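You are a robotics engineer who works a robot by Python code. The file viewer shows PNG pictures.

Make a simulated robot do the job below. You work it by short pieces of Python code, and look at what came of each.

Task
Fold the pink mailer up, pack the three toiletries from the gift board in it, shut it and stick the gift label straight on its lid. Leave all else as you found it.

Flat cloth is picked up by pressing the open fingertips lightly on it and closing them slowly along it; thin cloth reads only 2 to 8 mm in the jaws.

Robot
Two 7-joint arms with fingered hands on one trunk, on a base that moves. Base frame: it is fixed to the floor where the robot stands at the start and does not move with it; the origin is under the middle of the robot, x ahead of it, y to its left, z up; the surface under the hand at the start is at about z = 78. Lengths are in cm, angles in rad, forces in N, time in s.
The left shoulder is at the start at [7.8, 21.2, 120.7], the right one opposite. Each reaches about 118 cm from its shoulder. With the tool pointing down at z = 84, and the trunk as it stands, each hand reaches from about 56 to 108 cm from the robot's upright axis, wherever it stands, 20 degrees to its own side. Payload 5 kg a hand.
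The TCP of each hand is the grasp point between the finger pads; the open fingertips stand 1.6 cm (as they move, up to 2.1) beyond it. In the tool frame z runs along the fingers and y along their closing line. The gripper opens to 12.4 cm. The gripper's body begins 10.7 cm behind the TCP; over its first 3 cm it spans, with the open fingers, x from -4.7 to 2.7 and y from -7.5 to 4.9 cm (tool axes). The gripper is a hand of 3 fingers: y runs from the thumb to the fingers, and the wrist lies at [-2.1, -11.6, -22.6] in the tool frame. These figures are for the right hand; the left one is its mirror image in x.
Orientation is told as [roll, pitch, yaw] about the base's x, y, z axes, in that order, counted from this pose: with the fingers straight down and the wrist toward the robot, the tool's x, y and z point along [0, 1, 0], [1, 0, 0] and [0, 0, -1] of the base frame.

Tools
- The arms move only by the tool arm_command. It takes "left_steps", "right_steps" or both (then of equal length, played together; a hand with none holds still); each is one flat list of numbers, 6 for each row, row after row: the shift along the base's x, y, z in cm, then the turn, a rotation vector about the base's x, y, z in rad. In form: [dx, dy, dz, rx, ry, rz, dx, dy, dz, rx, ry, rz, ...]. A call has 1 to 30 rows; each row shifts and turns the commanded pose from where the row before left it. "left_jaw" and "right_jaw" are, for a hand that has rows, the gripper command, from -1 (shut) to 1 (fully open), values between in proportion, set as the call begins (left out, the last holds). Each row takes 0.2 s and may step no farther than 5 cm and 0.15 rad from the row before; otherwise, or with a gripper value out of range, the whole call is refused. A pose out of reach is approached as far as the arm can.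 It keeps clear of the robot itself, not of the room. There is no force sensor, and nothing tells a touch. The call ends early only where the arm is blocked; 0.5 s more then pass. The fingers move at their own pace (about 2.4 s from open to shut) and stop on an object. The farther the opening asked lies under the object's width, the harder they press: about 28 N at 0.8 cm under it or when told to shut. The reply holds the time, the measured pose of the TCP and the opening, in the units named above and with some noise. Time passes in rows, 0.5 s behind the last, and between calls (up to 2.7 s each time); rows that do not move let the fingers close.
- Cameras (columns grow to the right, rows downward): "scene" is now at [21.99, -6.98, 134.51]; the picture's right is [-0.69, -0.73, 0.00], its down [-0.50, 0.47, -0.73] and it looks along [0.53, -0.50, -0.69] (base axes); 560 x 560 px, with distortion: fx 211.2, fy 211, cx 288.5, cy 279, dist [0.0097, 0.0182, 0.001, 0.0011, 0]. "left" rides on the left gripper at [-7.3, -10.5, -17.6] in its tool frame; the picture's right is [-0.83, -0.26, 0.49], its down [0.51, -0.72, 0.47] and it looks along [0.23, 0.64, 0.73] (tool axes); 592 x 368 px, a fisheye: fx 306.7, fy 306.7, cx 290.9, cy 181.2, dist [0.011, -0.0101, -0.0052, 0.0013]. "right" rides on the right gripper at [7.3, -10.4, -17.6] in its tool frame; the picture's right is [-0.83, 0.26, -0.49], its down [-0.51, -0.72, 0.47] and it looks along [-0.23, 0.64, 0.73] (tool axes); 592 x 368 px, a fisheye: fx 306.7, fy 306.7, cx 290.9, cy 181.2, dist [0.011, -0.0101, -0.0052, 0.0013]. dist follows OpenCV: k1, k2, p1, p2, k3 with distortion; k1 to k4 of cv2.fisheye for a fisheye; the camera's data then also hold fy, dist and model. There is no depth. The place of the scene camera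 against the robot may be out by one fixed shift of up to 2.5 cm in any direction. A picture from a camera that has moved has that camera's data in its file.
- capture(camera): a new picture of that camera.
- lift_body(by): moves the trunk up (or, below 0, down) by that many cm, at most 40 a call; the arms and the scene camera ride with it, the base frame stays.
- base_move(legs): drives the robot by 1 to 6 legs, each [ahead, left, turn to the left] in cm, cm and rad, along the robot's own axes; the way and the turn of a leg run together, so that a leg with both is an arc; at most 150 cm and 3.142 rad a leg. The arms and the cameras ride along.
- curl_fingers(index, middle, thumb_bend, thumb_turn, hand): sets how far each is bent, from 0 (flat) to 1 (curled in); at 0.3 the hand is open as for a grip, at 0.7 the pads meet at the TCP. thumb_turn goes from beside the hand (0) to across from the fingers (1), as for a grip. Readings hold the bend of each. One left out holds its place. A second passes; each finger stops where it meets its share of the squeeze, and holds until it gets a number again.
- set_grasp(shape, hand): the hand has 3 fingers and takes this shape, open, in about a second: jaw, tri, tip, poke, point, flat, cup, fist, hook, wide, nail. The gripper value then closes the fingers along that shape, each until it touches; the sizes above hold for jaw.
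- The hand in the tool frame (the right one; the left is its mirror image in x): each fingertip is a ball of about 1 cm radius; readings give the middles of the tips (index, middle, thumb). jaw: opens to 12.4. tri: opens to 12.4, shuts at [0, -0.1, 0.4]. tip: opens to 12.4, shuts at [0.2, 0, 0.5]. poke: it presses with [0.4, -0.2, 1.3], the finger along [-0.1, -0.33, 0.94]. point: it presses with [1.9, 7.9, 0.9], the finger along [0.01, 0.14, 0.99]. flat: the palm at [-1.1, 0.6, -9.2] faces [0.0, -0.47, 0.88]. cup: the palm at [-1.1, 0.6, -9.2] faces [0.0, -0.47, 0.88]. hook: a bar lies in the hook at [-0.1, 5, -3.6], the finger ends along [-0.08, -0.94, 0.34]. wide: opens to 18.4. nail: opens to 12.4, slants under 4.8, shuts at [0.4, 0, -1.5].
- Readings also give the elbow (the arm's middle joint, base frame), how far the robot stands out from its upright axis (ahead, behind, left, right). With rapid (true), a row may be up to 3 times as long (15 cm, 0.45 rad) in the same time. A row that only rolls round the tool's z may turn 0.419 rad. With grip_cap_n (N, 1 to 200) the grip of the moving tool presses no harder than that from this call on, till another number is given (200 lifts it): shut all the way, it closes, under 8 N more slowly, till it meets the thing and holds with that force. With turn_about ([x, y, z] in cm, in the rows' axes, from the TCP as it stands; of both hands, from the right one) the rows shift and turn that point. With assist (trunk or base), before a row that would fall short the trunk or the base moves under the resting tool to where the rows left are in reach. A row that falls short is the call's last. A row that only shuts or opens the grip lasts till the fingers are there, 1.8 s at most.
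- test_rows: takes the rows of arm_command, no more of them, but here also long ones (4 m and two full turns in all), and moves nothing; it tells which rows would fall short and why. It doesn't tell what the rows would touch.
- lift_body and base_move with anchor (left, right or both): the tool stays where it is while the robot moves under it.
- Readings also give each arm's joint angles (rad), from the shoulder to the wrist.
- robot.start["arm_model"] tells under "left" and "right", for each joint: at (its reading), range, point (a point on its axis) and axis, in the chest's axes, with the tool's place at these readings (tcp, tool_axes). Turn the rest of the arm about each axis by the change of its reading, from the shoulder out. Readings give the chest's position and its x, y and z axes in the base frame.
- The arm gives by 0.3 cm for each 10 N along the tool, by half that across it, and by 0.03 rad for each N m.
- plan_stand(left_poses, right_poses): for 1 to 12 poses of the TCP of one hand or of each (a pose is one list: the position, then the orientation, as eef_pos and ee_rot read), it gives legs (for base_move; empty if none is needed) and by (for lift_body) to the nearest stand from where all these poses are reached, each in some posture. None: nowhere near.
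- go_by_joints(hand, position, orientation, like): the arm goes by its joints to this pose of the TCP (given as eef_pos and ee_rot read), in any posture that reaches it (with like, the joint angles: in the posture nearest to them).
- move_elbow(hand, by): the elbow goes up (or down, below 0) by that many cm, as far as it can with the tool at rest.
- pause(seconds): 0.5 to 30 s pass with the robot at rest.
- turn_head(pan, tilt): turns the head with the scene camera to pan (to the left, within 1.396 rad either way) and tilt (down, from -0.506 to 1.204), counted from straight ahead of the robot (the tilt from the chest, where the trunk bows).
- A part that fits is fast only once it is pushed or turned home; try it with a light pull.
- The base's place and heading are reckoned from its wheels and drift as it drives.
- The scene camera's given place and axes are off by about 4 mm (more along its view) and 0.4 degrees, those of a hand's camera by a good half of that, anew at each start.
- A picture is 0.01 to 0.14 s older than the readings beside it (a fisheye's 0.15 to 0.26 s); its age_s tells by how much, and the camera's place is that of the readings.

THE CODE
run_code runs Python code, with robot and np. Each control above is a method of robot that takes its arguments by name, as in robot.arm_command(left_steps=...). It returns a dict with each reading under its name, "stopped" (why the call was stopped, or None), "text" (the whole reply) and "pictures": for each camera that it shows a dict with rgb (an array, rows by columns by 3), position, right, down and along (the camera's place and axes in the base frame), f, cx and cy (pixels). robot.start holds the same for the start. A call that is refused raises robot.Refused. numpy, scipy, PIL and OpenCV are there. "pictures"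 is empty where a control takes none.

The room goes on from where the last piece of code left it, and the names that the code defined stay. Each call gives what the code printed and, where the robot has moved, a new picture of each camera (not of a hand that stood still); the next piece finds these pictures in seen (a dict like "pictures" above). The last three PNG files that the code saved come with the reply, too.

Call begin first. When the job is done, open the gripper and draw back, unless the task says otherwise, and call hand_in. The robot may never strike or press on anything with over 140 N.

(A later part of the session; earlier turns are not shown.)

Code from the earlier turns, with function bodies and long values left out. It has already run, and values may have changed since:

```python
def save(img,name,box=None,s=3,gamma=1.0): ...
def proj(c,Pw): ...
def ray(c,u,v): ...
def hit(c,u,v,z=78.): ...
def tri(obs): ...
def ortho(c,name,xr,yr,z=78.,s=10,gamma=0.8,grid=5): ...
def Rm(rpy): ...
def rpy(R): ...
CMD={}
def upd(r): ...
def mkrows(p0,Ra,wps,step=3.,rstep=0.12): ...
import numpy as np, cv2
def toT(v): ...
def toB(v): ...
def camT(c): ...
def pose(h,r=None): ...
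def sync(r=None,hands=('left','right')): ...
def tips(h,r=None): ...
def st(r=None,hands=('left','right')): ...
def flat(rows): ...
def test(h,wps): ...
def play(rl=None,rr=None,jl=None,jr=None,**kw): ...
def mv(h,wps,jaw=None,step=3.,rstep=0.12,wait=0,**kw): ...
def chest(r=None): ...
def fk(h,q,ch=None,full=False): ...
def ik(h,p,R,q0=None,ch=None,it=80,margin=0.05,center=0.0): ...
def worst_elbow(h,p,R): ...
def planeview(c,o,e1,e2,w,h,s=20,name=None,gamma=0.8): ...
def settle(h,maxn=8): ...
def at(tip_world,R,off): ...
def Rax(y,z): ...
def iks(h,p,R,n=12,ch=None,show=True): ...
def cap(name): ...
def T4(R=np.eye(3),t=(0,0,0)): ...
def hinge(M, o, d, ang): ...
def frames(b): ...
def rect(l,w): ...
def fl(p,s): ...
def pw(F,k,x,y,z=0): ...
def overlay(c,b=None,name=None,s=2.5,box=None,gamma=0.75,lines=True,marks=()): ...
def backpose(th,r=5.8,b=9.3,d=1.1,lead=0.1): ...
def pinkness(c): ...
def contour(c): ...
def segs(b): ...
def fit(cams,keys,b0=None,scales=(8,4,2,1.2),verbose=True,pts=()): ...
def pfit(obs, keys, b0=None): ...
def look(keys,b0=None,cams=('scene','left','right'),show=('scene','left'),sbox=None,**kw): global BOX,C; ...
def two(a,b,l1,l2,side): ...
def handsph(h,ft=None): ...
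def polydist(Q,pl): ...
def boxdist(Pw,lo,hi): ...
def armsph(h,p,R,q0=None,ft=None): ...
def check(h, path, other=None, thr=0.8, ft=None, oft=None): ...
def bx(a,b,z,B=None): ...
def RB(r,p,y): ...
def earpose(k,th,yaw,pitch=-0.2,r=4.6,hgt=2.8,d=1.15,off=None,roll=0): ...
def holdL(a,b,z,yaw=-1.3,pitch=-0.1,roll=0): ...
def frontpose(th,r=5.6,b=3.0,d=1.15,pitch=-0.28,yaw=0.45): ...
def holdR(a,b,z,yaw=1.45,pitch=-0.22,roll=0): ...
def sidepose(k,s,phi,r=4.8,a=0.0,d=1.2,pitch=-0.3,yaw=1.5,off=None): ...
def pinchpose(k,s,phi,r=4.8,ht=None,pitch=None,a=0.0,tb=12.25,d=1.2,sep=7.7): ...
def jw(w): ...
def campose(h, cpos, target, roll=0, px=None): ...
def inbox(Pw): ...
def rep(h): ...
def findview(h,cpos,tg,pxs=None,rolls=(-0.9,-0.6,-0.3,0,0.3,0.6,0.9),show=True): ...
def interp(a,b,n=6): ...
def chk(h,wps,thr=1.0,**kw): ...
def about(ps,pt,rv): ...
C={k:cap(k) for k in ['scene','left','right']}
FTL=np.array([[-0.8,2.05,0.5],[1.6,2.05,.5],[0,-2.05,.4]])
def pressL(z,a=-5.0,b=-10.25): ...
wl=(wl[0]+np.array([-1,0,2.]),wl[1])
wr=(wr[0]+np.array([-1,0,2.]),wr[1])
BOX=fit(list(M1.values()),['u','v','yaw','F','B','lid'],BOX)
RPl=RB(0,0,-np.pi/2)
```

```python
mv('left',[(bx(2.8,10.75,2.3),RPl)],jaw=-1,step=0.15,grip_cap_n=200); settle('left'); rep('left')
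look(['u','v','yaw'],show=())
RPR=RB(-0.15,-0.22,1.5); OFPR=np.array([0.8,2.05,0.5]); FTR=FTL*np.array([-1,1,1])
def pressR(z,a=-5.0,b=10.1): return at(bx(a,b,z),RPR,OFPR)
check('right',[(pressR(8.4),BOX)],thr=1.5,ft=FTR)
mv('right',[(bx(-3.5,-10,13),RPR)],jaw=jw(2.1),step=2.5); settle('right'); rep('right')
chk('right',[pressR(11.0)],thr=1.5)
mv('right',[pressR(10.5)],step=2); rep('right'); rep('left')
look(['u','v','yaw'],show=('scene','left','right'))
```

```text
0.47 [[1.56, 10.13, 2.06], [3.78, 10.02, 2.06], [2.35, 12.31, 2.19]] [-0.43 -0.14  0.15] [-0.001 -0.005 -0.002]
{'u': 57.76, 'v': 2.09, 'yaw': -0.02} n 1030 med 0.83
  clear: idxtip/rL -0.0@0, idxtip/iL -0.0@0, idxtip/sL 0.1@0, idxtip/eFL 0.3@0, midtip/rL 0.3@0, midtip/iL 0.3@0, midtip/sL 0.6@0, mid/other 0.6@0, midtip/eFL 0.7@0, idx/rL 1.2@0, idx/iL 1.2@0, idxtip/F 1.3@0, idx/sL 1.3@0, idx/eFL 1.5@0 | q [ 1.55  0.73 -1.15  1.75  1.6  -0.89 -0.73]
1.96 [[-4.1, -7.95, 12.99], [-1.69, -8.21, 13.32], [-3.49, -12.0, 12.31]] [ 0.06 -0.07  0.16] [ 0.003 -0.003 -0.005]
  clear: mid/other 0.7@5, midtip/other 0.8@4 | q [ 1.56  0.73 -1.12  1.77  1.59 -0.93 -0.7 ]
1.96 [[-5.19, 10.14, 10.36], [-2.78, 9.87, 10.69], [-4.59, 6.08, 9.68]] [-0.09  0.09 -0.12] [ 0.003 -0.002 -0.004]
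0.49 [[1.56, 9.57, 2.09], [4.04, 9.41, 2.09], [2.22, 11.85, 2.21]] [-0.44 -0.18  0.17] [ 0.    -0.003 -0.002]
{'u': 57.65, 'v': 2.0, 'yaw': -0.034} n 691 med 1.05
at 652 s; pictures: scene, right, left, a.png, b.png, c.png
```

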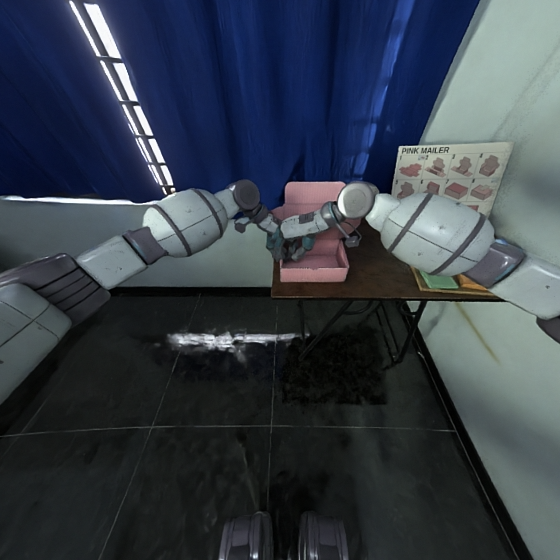

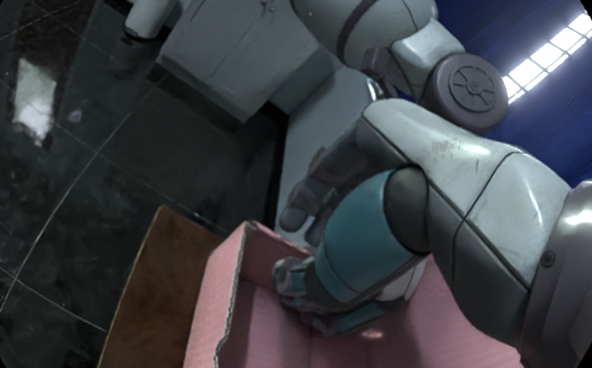

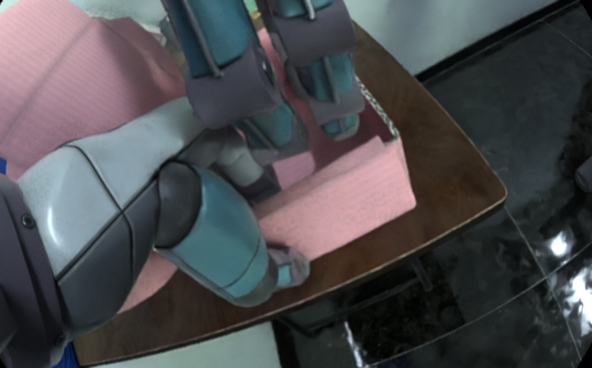

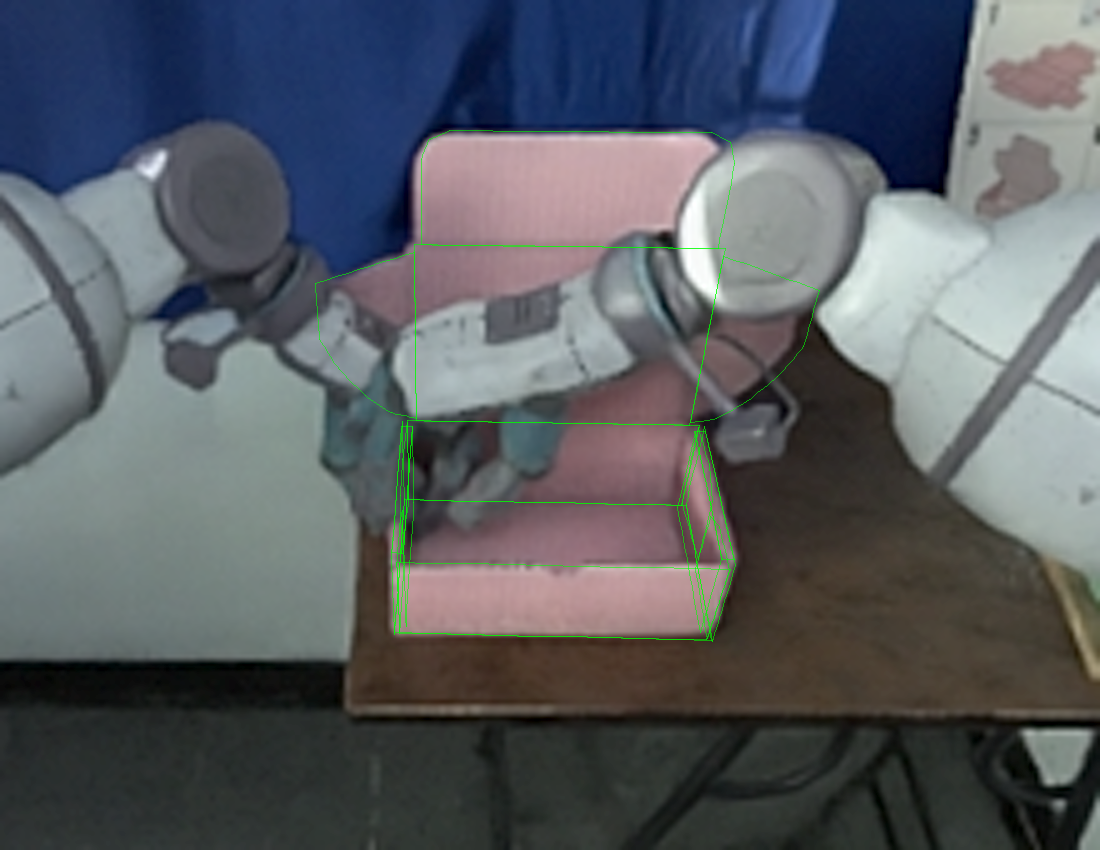

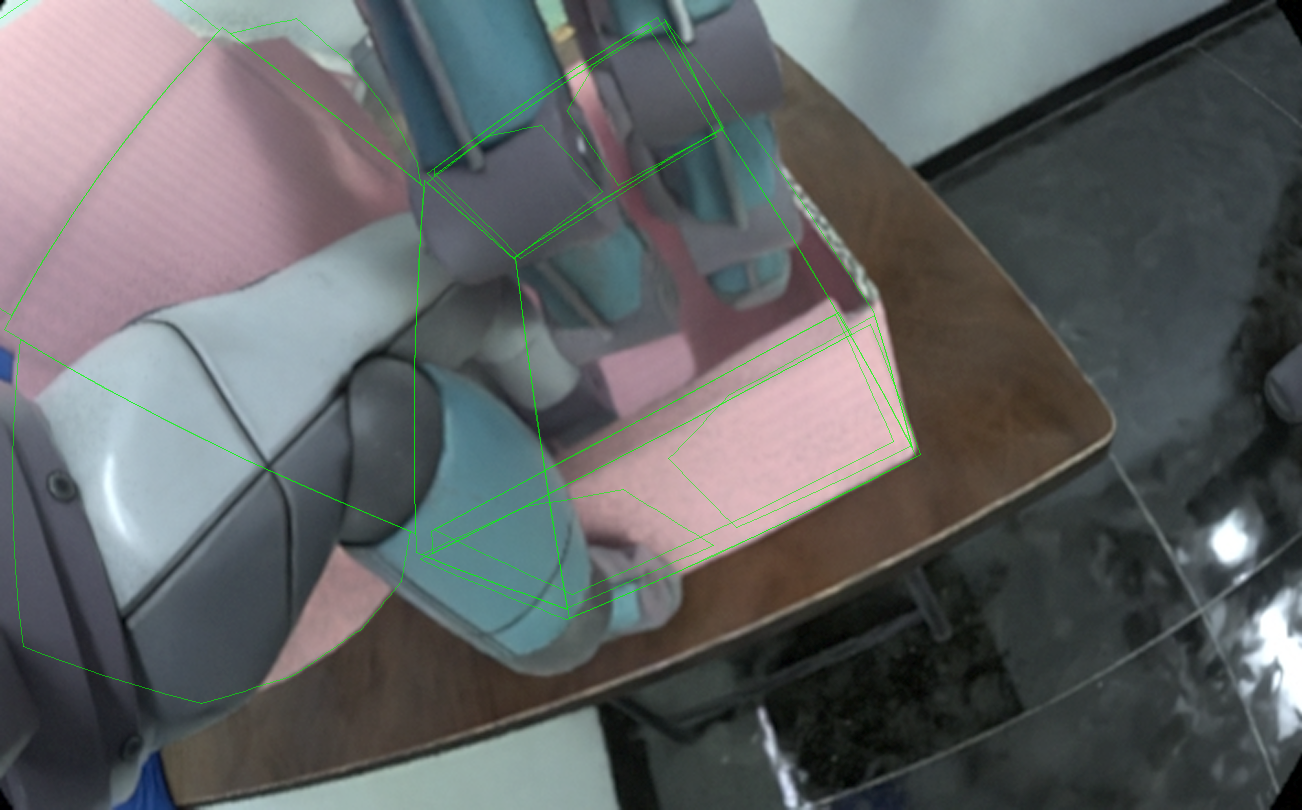

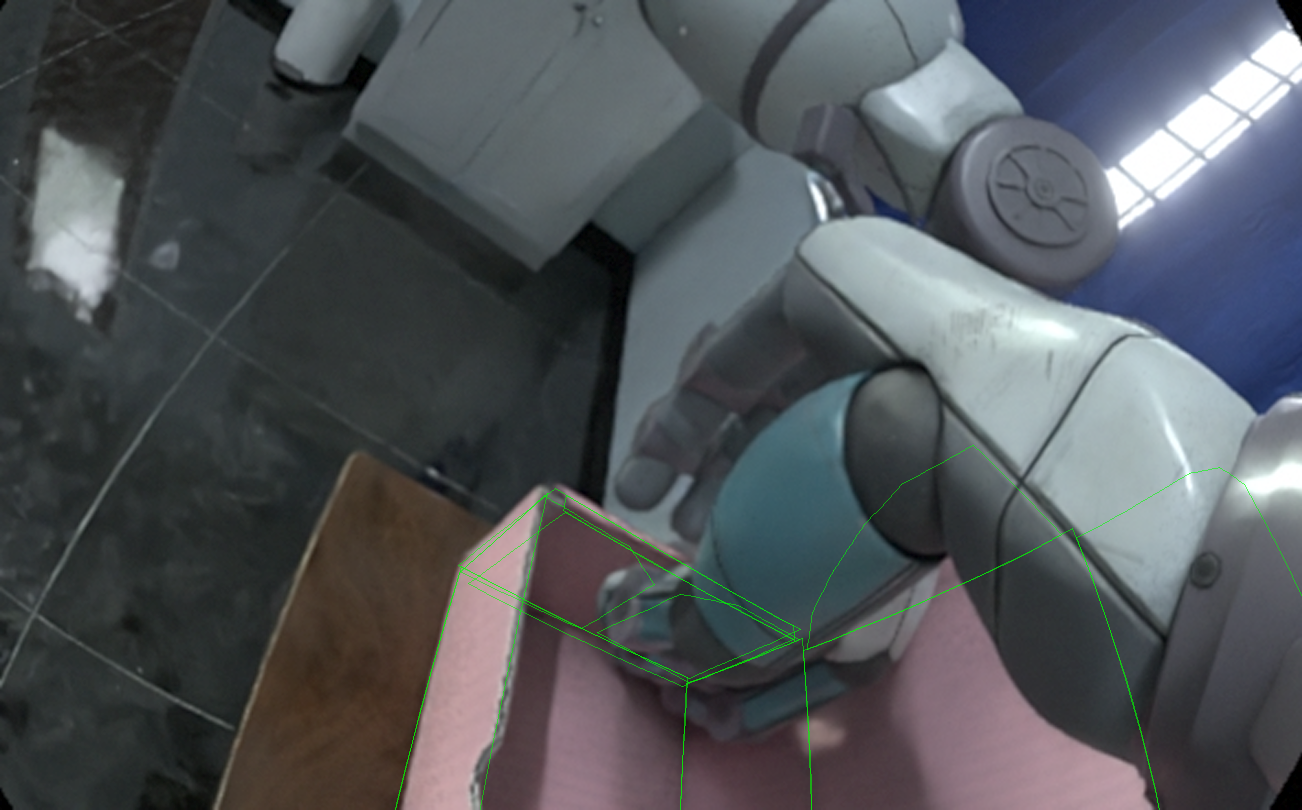

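```python
for (x,y) in [(832,298),(846,315),(700,375),(715,392)]:
    print('L',[inbox(hit(C['left'],x/2.2,y/2.2,z)) for z in (85.4,85.7,86.0)])
for (x,y) in [(562,487),(640,525),(640,540)]:
    print('R',[inbox(hit(C['right'],x/2.2,y/2.2,z)) for z in (85.4,85.7,86.0)])
overlay(C['left'],name='a.png',s=6,box=(260,90,430,230),lines=False)
overlay(C['right'],name='b.png',s=6,box=(190,190,360,330),lines=False)
```

```text
L [array([-6.44,  9.49,  7.3 ]), array([-6.42,  9.74,  7.6 ]), array([-6.41, 10.  ,  7.9 ])]
L [array([-6.52, 10.15,  7.3 ]), array([-6.5 , 10.39,  7.6 ]), array([-6.48, 10.63,  7.9 ])]
L [array([-2.67,  9.63,  7.3 ]), array([-2.75,  9.88,  7.6 ]), array([-2.82, 10.13,  7.9 ])]
L [array([-2.88, 10.32,  7.3 ]), array([-2.95, 10.56,  7.6 ]), array([-3.01, 10.79,  7.9 ])]
R [array([-6.6 , 11.01,  7.3 ]), array([-6.76, 10.72,  7.6 ]), array([-6.92, 10.43,  7.9 ])]
R [array([-2.88, 11.43,  7.3 ]), array([-3.11, 11.13,  7.6 ]), array([-3.34, 10.83,  7.9 ])]
R [array([-2.81, 10.73,  7.3 ]), array([-3.04, 10.45,  7.6 ]), array([-3.27, 10.16,  7.9 ])]
at 652 s; pictures: a.png, b.png
```

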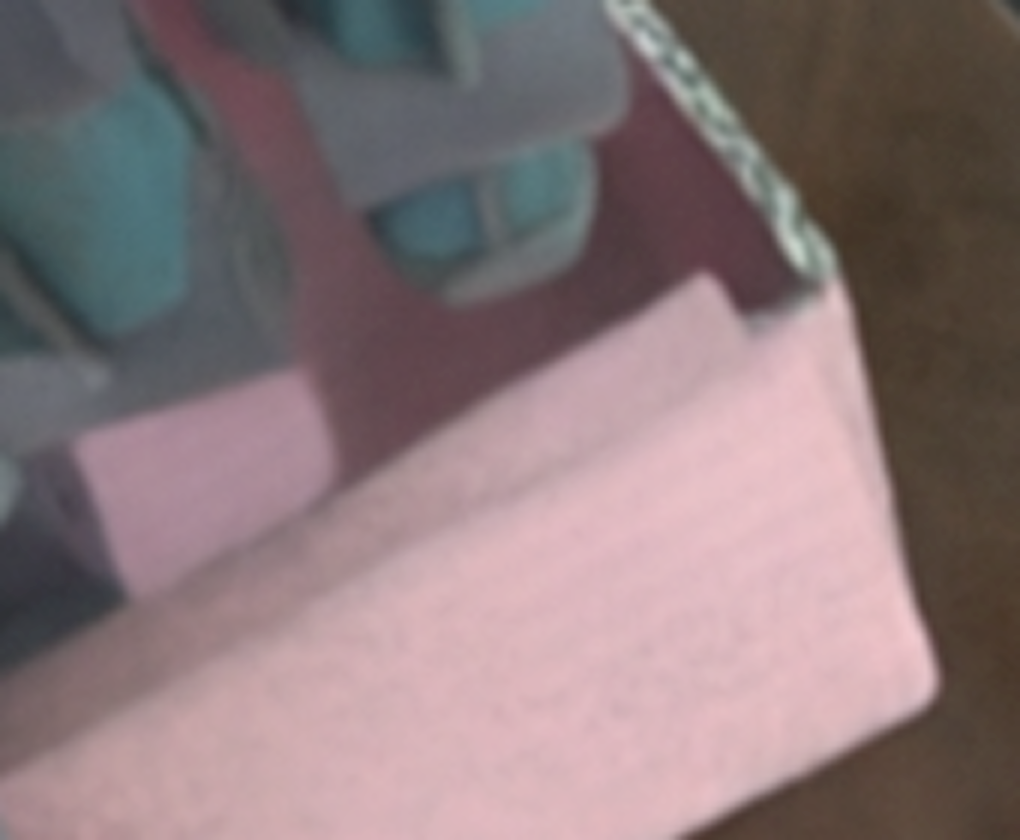

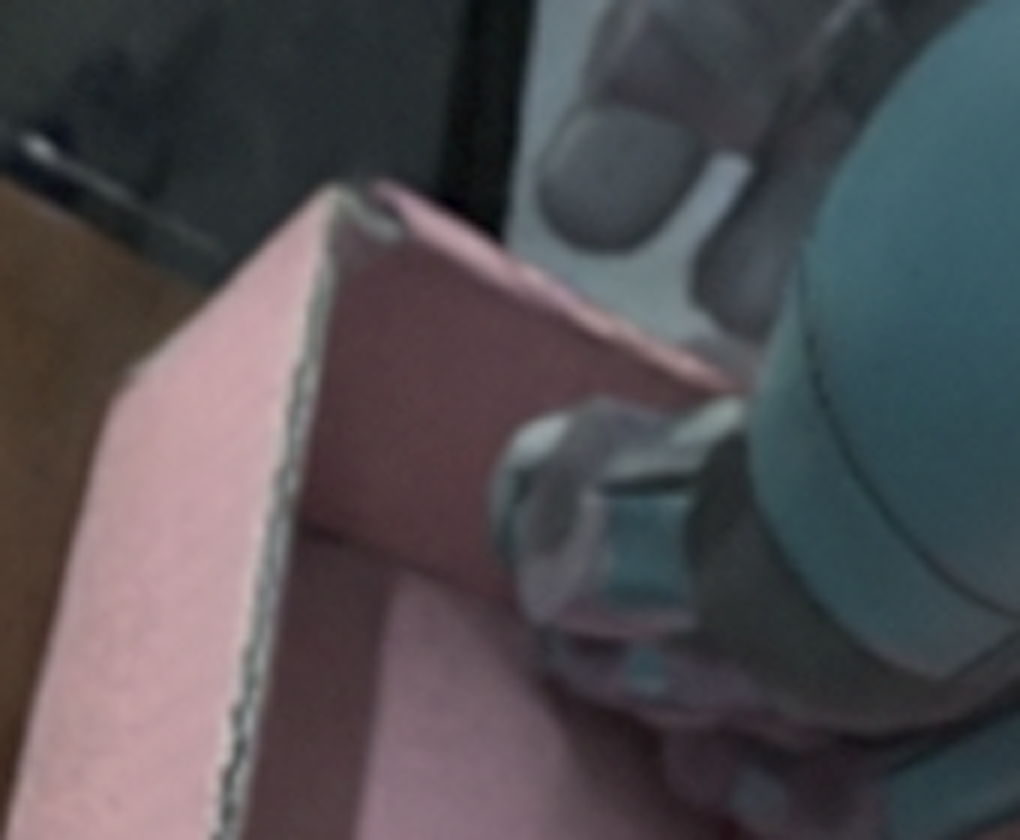

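```python
mv('right',[pressR(9.6,a=-5.2,b=10.3)],step=0.5); rep('right')
for z in (9.0,8.5,8.0):
    mv('right',[pressR(z,a=-5.2,b=10.3)],step=0.25); rep('right')
rep('left')
mv('left',[tuple(CMD['left'])],jaw=-1,grip_cap_n=8,wait=3); rep('left')
for z in (7.6,7.2):
    mv('right',[pressR(z,a=-5.2,b=10.3)],step=0.2); rep('right')
rep('left')
look([],show=('left','right'))
```

```text
1.96 [[-5.33, 10.29, 9.52], [-2.91, 10.05, 9.85], [-4.66, 6.24, 8.84]] [-0.03  0.05 -0.06] [ 0.003 -0.003 -0.005]
1.96 [[-5.24, 10.2, 8.93], [-2.82, 9.97, 9.26], [-4.58, 6.15, 8.25]] [ 0.05 -0.05 -0.05] [ 0.003 -0.002 -0.004]
1.97 [[-5.3, 10.46, 8.72], [-2.88, 10.08, 8.97], [-4.63, 6.27, 7.96]] [0.   0.08 0.16] [ 0.003 -0.002 -0.004]
2.1 [[-5.36, 10.49, 8.47], [-2.98, 10.03, 8.83], [-4.73, 6.21, 7.82]] [-0.1   0.02  0.52] [ 0.002 -0.001 -0.002]
0.49 [[1.54, 9.71, 2.01], [3.87, 9.76, 2.03], [2.16, 12.0, 2.13]] [-0.43 -0.16  0.09] [-0.001 -0.005 -0.   ]
0.52 [[1.52, 9.68, 2.07], [3.85, 9.73, 2.09], [2.28, 12.27, 2.14]] [-0.45 -0.18  0.15] [-0.001 -0.005 -0.   ]
2.1 [[-5.19, 10.41, 8.51], [-2.95, 10.07, 8.73], [-4.69, 6.26, 7.69]] [-0.07  0.06  0.8 ] [ 0.009 -0.003 -0.002]
2.15 [[-5.17, 10.62, 8.56], [-2.84, 10.29, 8.9], [-4.68, 6.46, 7.71]] [-0.05  0.26  1.23] [ 0.016 -0.005 -0.005]
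0.7 [[1.72, 9.74, 2.09], [4.07, 9.77, 2.11], [2.48, 12.33, 2.16]] [-0.24 -0.13  0.17] [-0.001 -0.005 -0.   ]
at 658 s; pictures: scene, right, a.png, b.png
```

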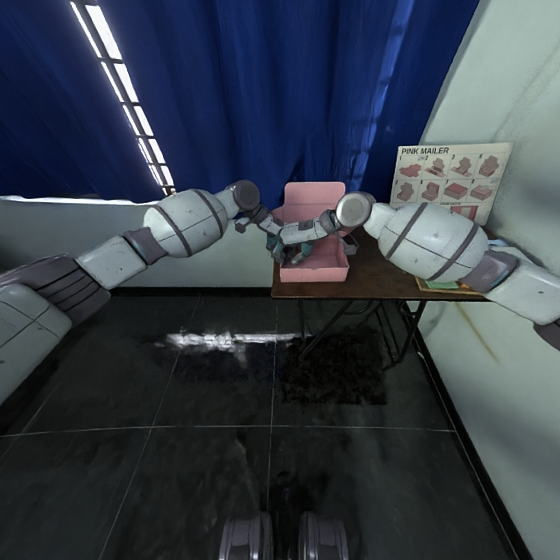

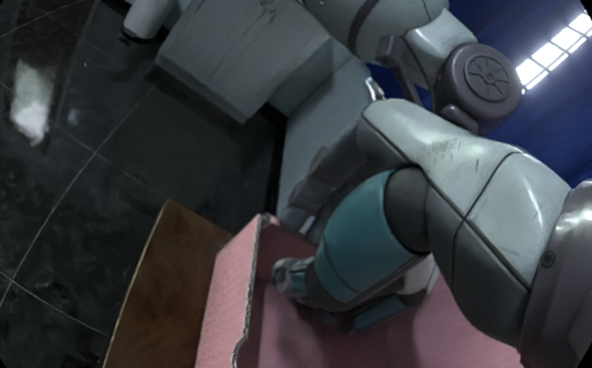

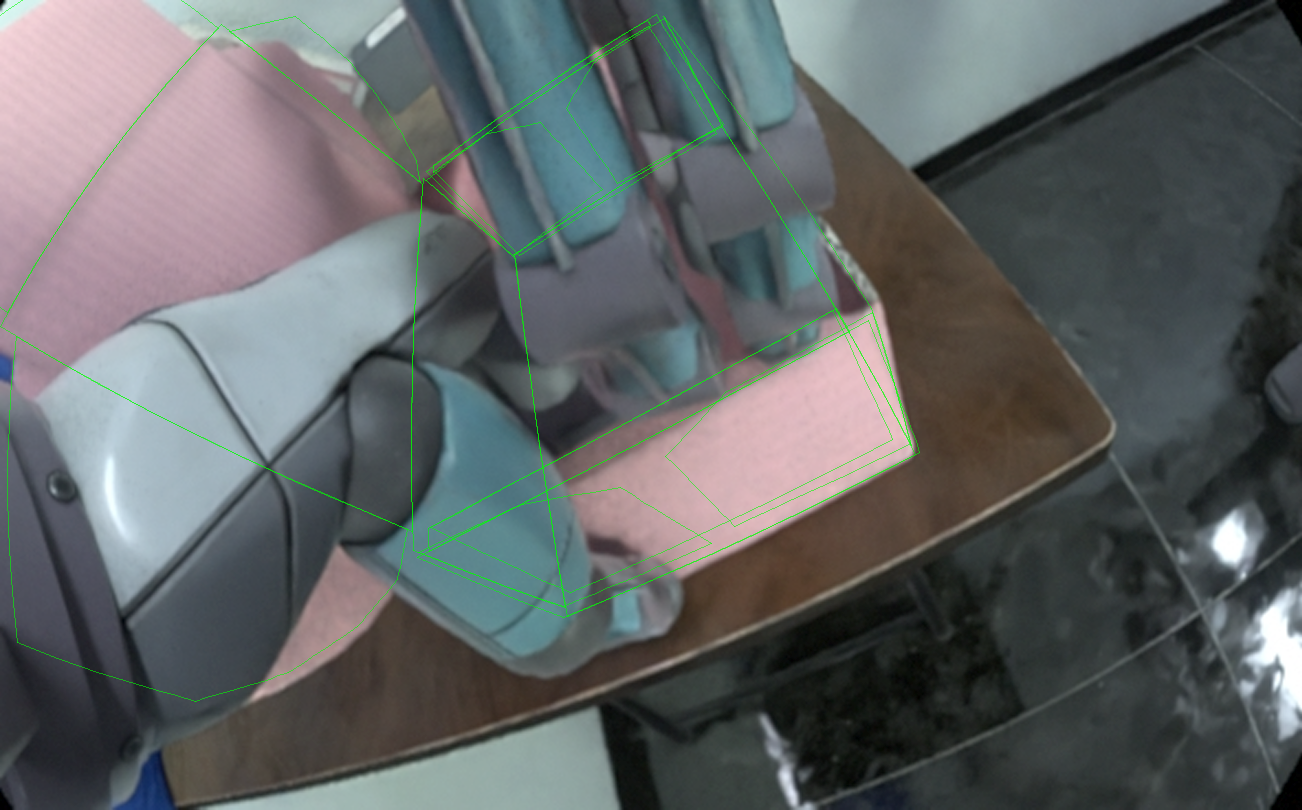

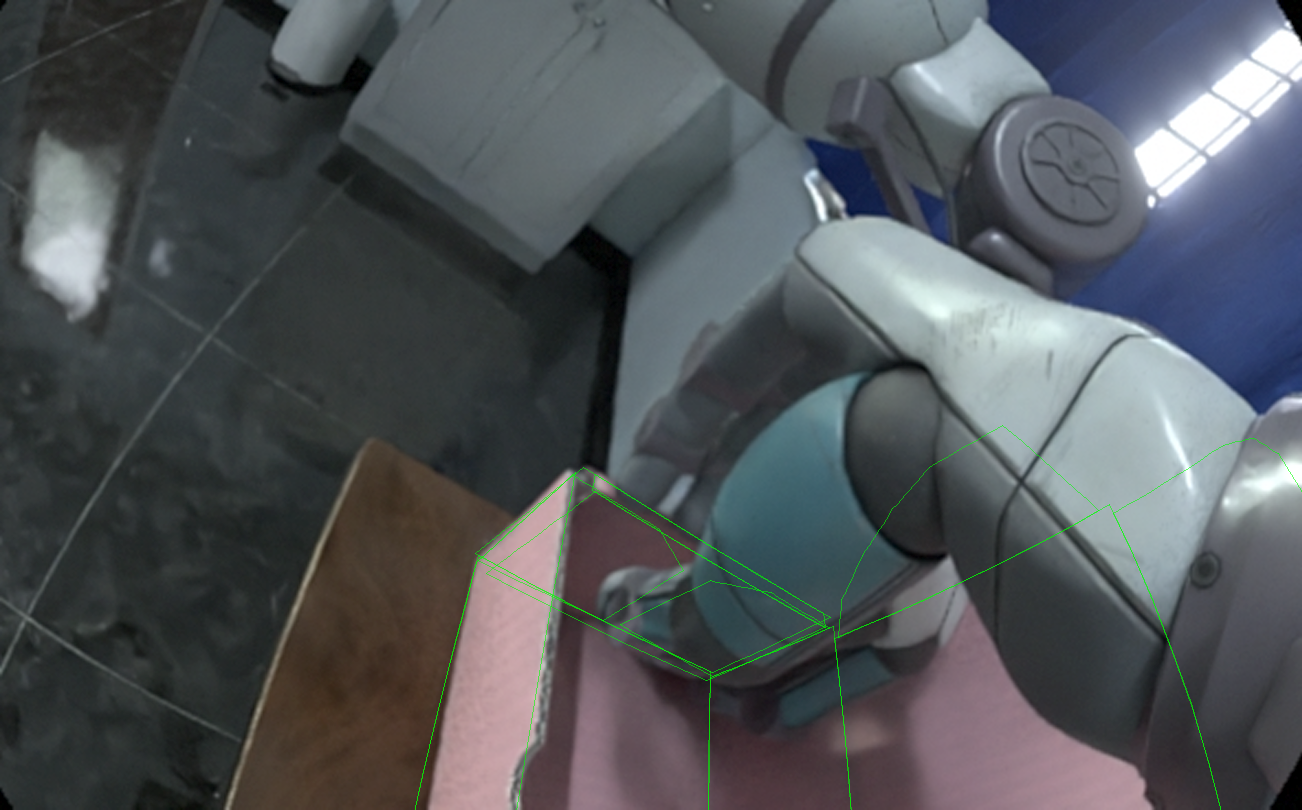

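```python
def zt(h,n=4):
    v=[]
    for i in range(n):
        upd(robot.pause(seconds=0.5)); v.append(inbox(tips(h))[0])
    return np.round(np.mean(v,0),2)
print('press 7.2',zt('right'))
mv('right',[pressR(8.15,a=-5.2,b=10.3)],step=0.25); print('ease',zt('right'))
for w in (1.1,1.5):
    mv('left',[tuple(CMD['left'])],jaw=jw(w),grip_cap_n=200,wait=3); rep('left'); print(w,zt('right',2))
    mv('right',[pressR(7.3,a=-5.2,b=10.3)],step=0.25); print('press',zt('right')); rep('left')
    mv('right',[pressR(8.15,a=-5.2,b=10.3)],step=0.25); print('ease',zt('right',2))
look([],show=('left','right'))
```

```text
press 7.2 [-5.31 10.58  8.52]
ease [-5.22 10.17  8.57]
0.61 [[1.82, 9.45, 1.98], [4.09, 9.56, 2.02], [2.35, 12.28, 2.07]] [-0.21 -0.08  0.2 ] [ 0.    -0.003  0.001]
1.1 [-5.3  10.24  8.51]
press [-5.28 10.36  8.34]
0.81 [[1.66, 9.18, 2.16], [3.97, 9.43, 2.0], [2.28, 12.09, 2.07]] [-0.33 -0.2   0.18] [ 0.    -0.003  0.001]
ease [-5.38 10.26  8.56]
1.57 [[1.79, 8.56, 1.89], [4.17, 8.8, 1.99], [2.33, 12.3, 2.1]] [-0.28 -0.2   0.13] [ 0.    -0.003  0.001]
1.5 [-5.37 10.3   8.52]
press [-5.2  10.37  8.25]
1.58 [[1.51, 8.64, 1.96], [3.89, 8.87, 2.06], [2.06, 12.37, 2.17]] [-0.55 -0.11  0.2 ] [ 0.    -0.003  0.001]
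ease [-5.35 10.2   8.28]
at 680 s; pictures: scene, left, a.png, b.png
```

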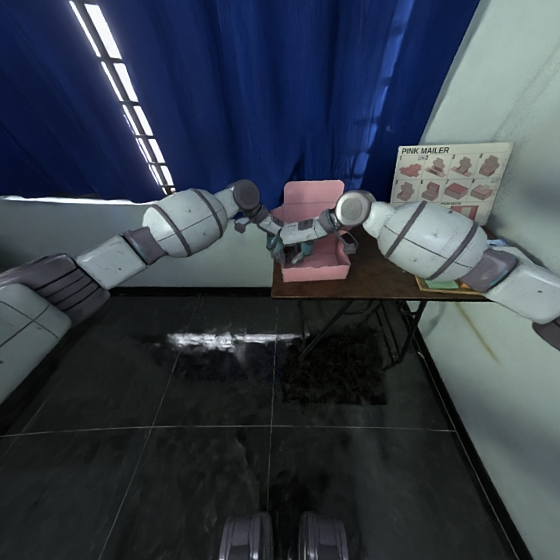

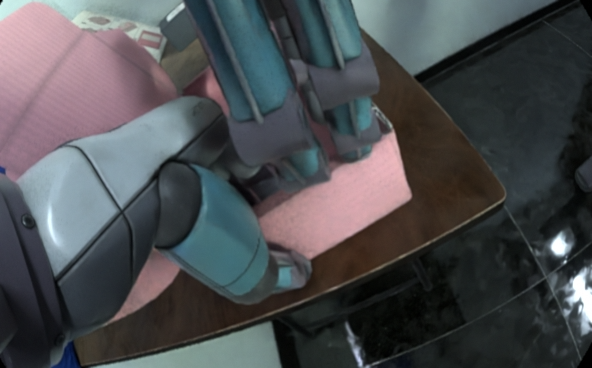

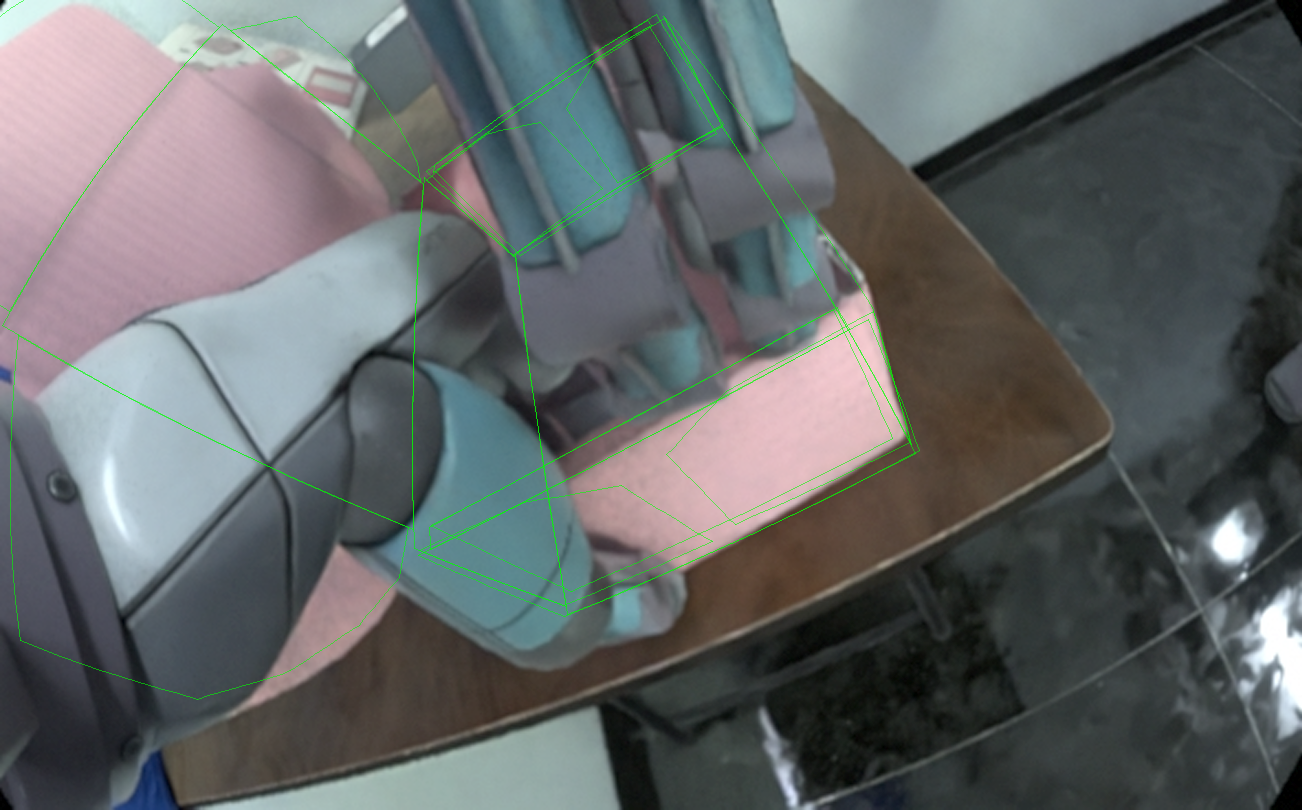

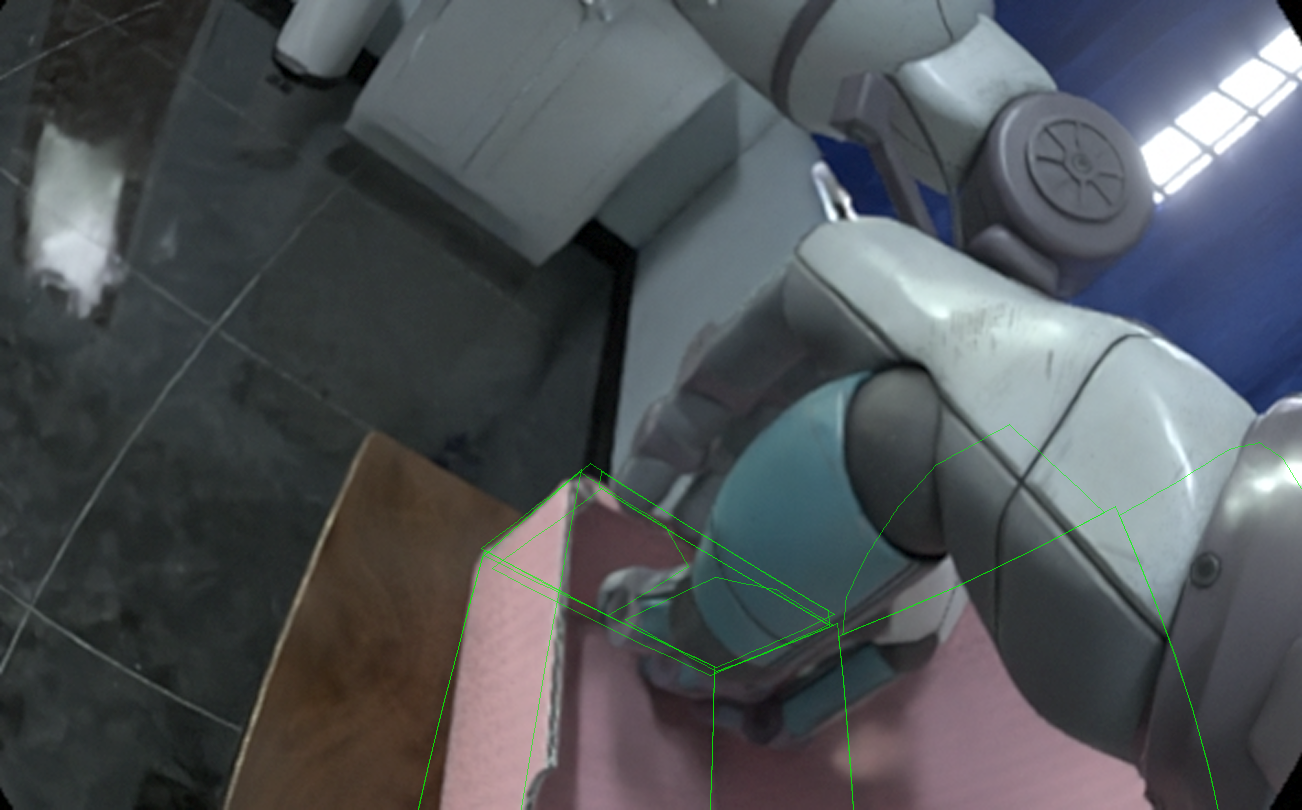

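```python
p0,R0_=CMD['right']
mv('right',[(p0+np.array([0,0,1.5]),R0_)],step=0.4)
mv('right',[(p0+np.array([-0.5,0,4]),R0_),(bx(-3.0,-8,14),RPR)],step=2)
mv('left',[(CMD['left'][0]+np.array([0,-0.5,0]),None)],jaw=jw(5.2),step=0.1); settle('left'); rep('left')
mv('right',[wr],step=2.5)
look(['u','v','yaw'],b0=dict(u=58.2,v=1.7,yaw=0.04),show=('right','left'))
overlay(C['right'],name='c.png',s=7,box=(70,0,230,120),lines=False)
```

```text
5.06 [[1.89, 6.18, 1.75], [4.34, 6.46, 1.94], [2.24, 13.48, 1.88]] [-0.28 -0.2   0.  ] [ 0.    -0.003  0.001]
{'u': 58.73, 'v': 1.65, 'yaw': 0.067} n 860 med 1.02
at 689 s; pictures: scene, right, left, a.png, b.png, c.png
```

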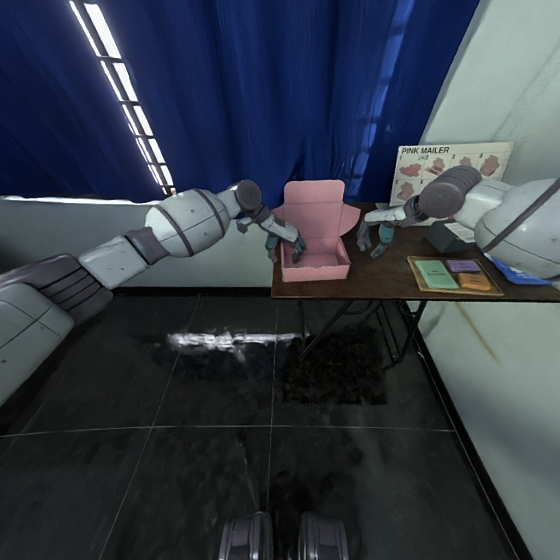

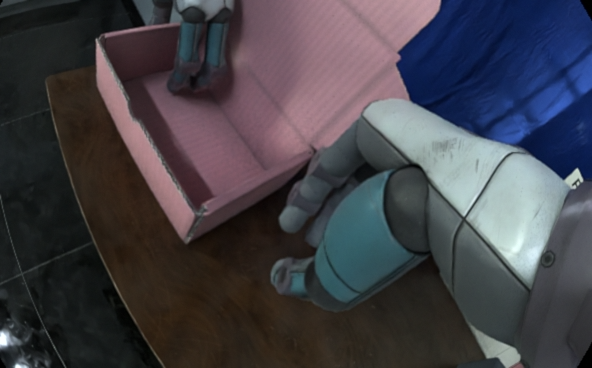

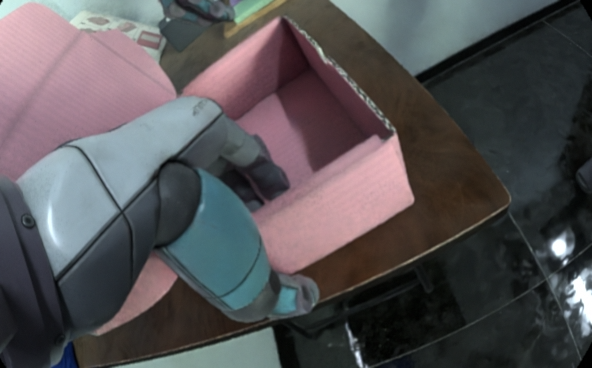

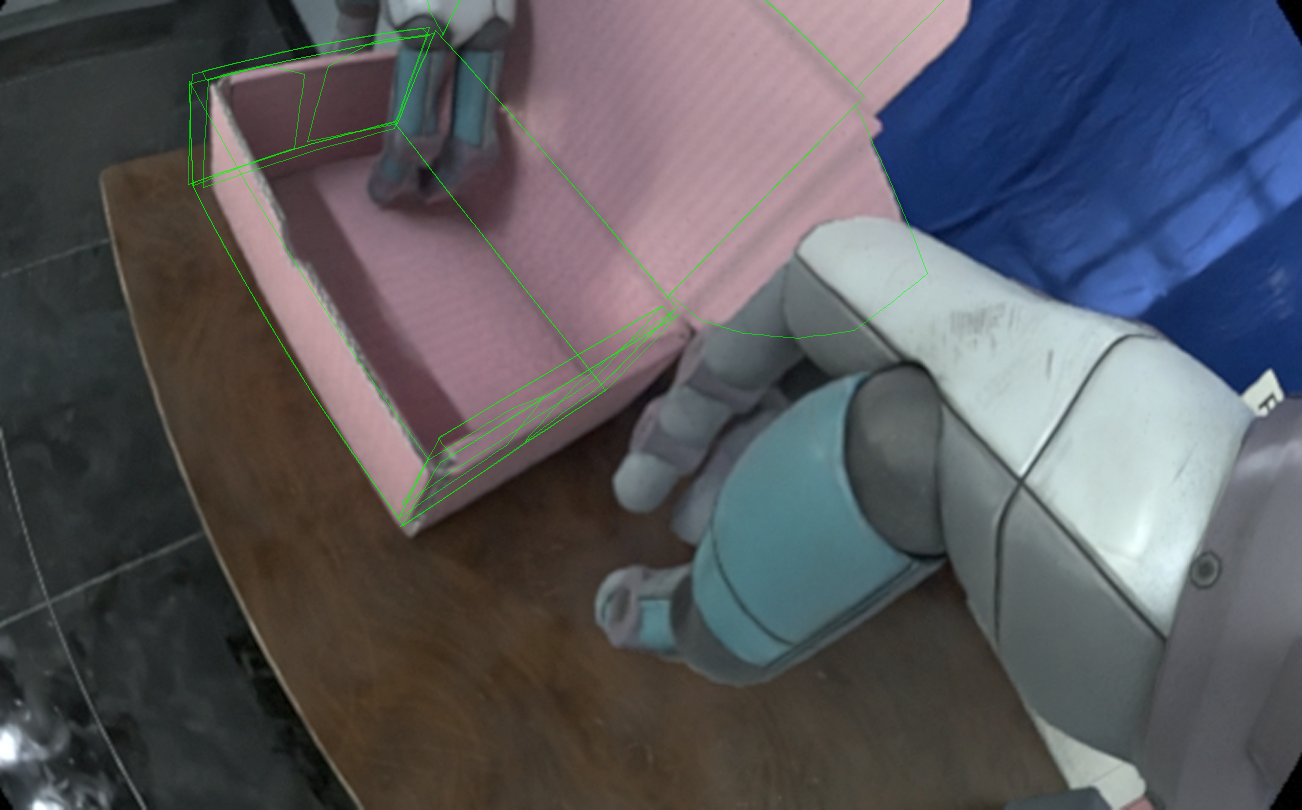

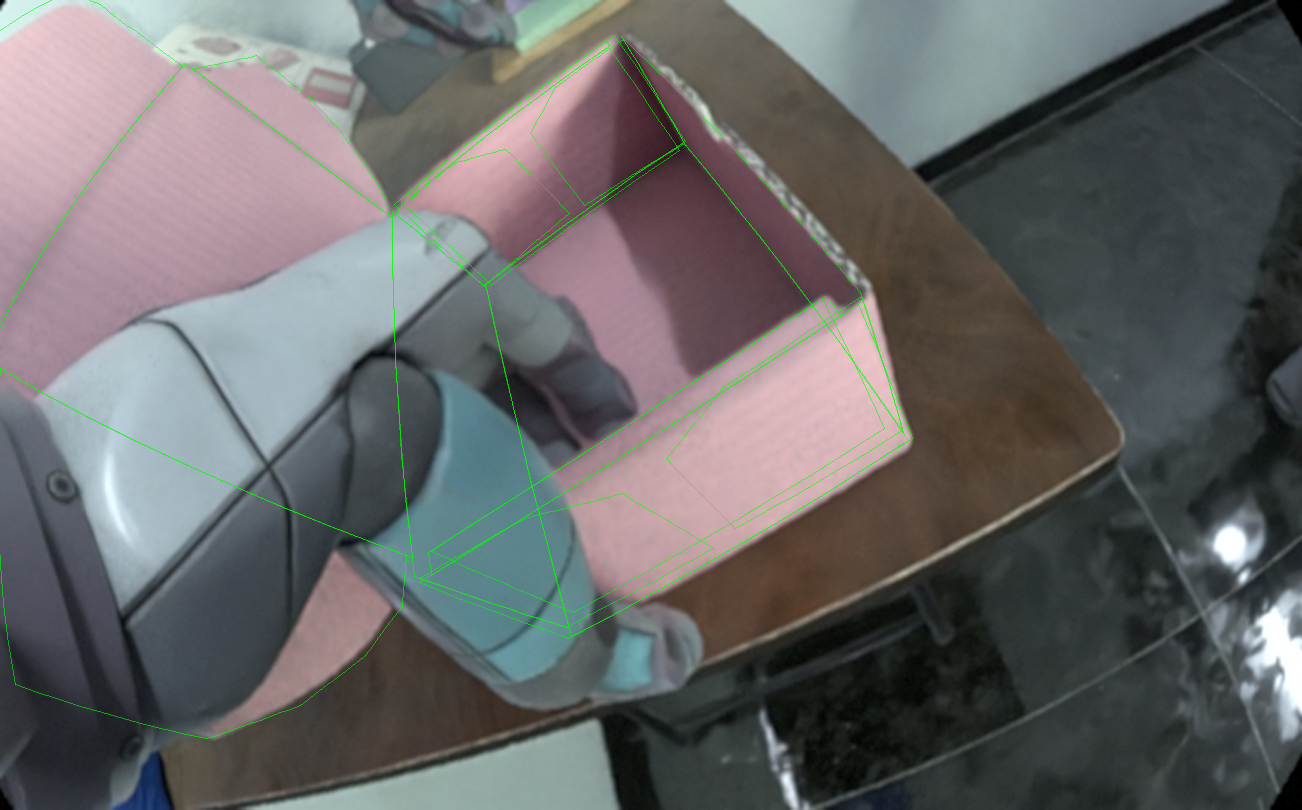

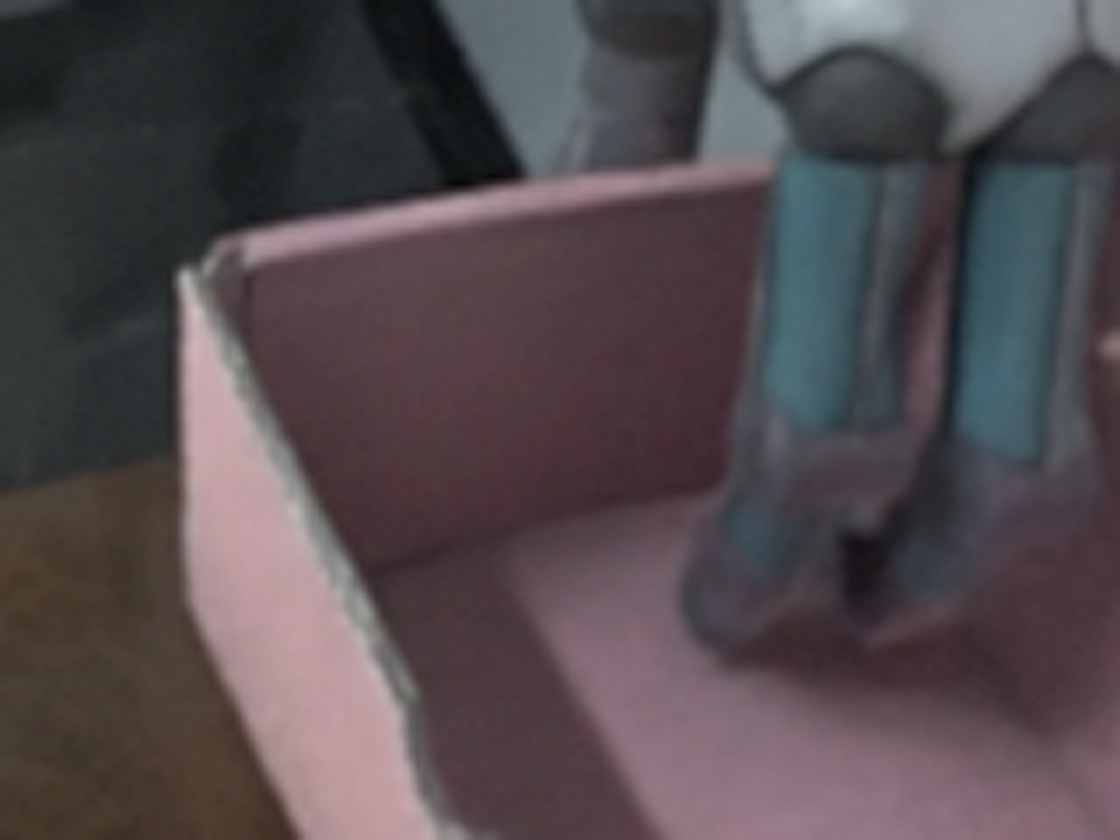

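```python
p0,R0_=CMD['left']
mv('left',[(p0+np.array([-1.5,0,3]),None),(p0+np.array([-2.5,0,11]),None)],step=1.5)
mv('left',[wl],step=2.5)
upd(robot.pause(seconds=1.0))
M2={k:cap(k) for k in ['scene','left','right']}
BOX=fit(list(M2.values()),['u','v','yaw','F','B','lid'],BOX)
overlay(M2['left'],name='a.png',s=2.4); overlay(M2['right'],name='b.png',s=2.4)
overlay(M2['right'],name='c.png',s=7,box=(70,0,230,120),lines=False)
```

```text
{'u': 58.66, 'v': 1.8, 'yaw': 0.057, 'F': 85.83, 'B': 85.85, 'lid': -0.64} n 1075 med 0.73
at 695 s; pictures: scene, left, a.png, b.png, c.png
```

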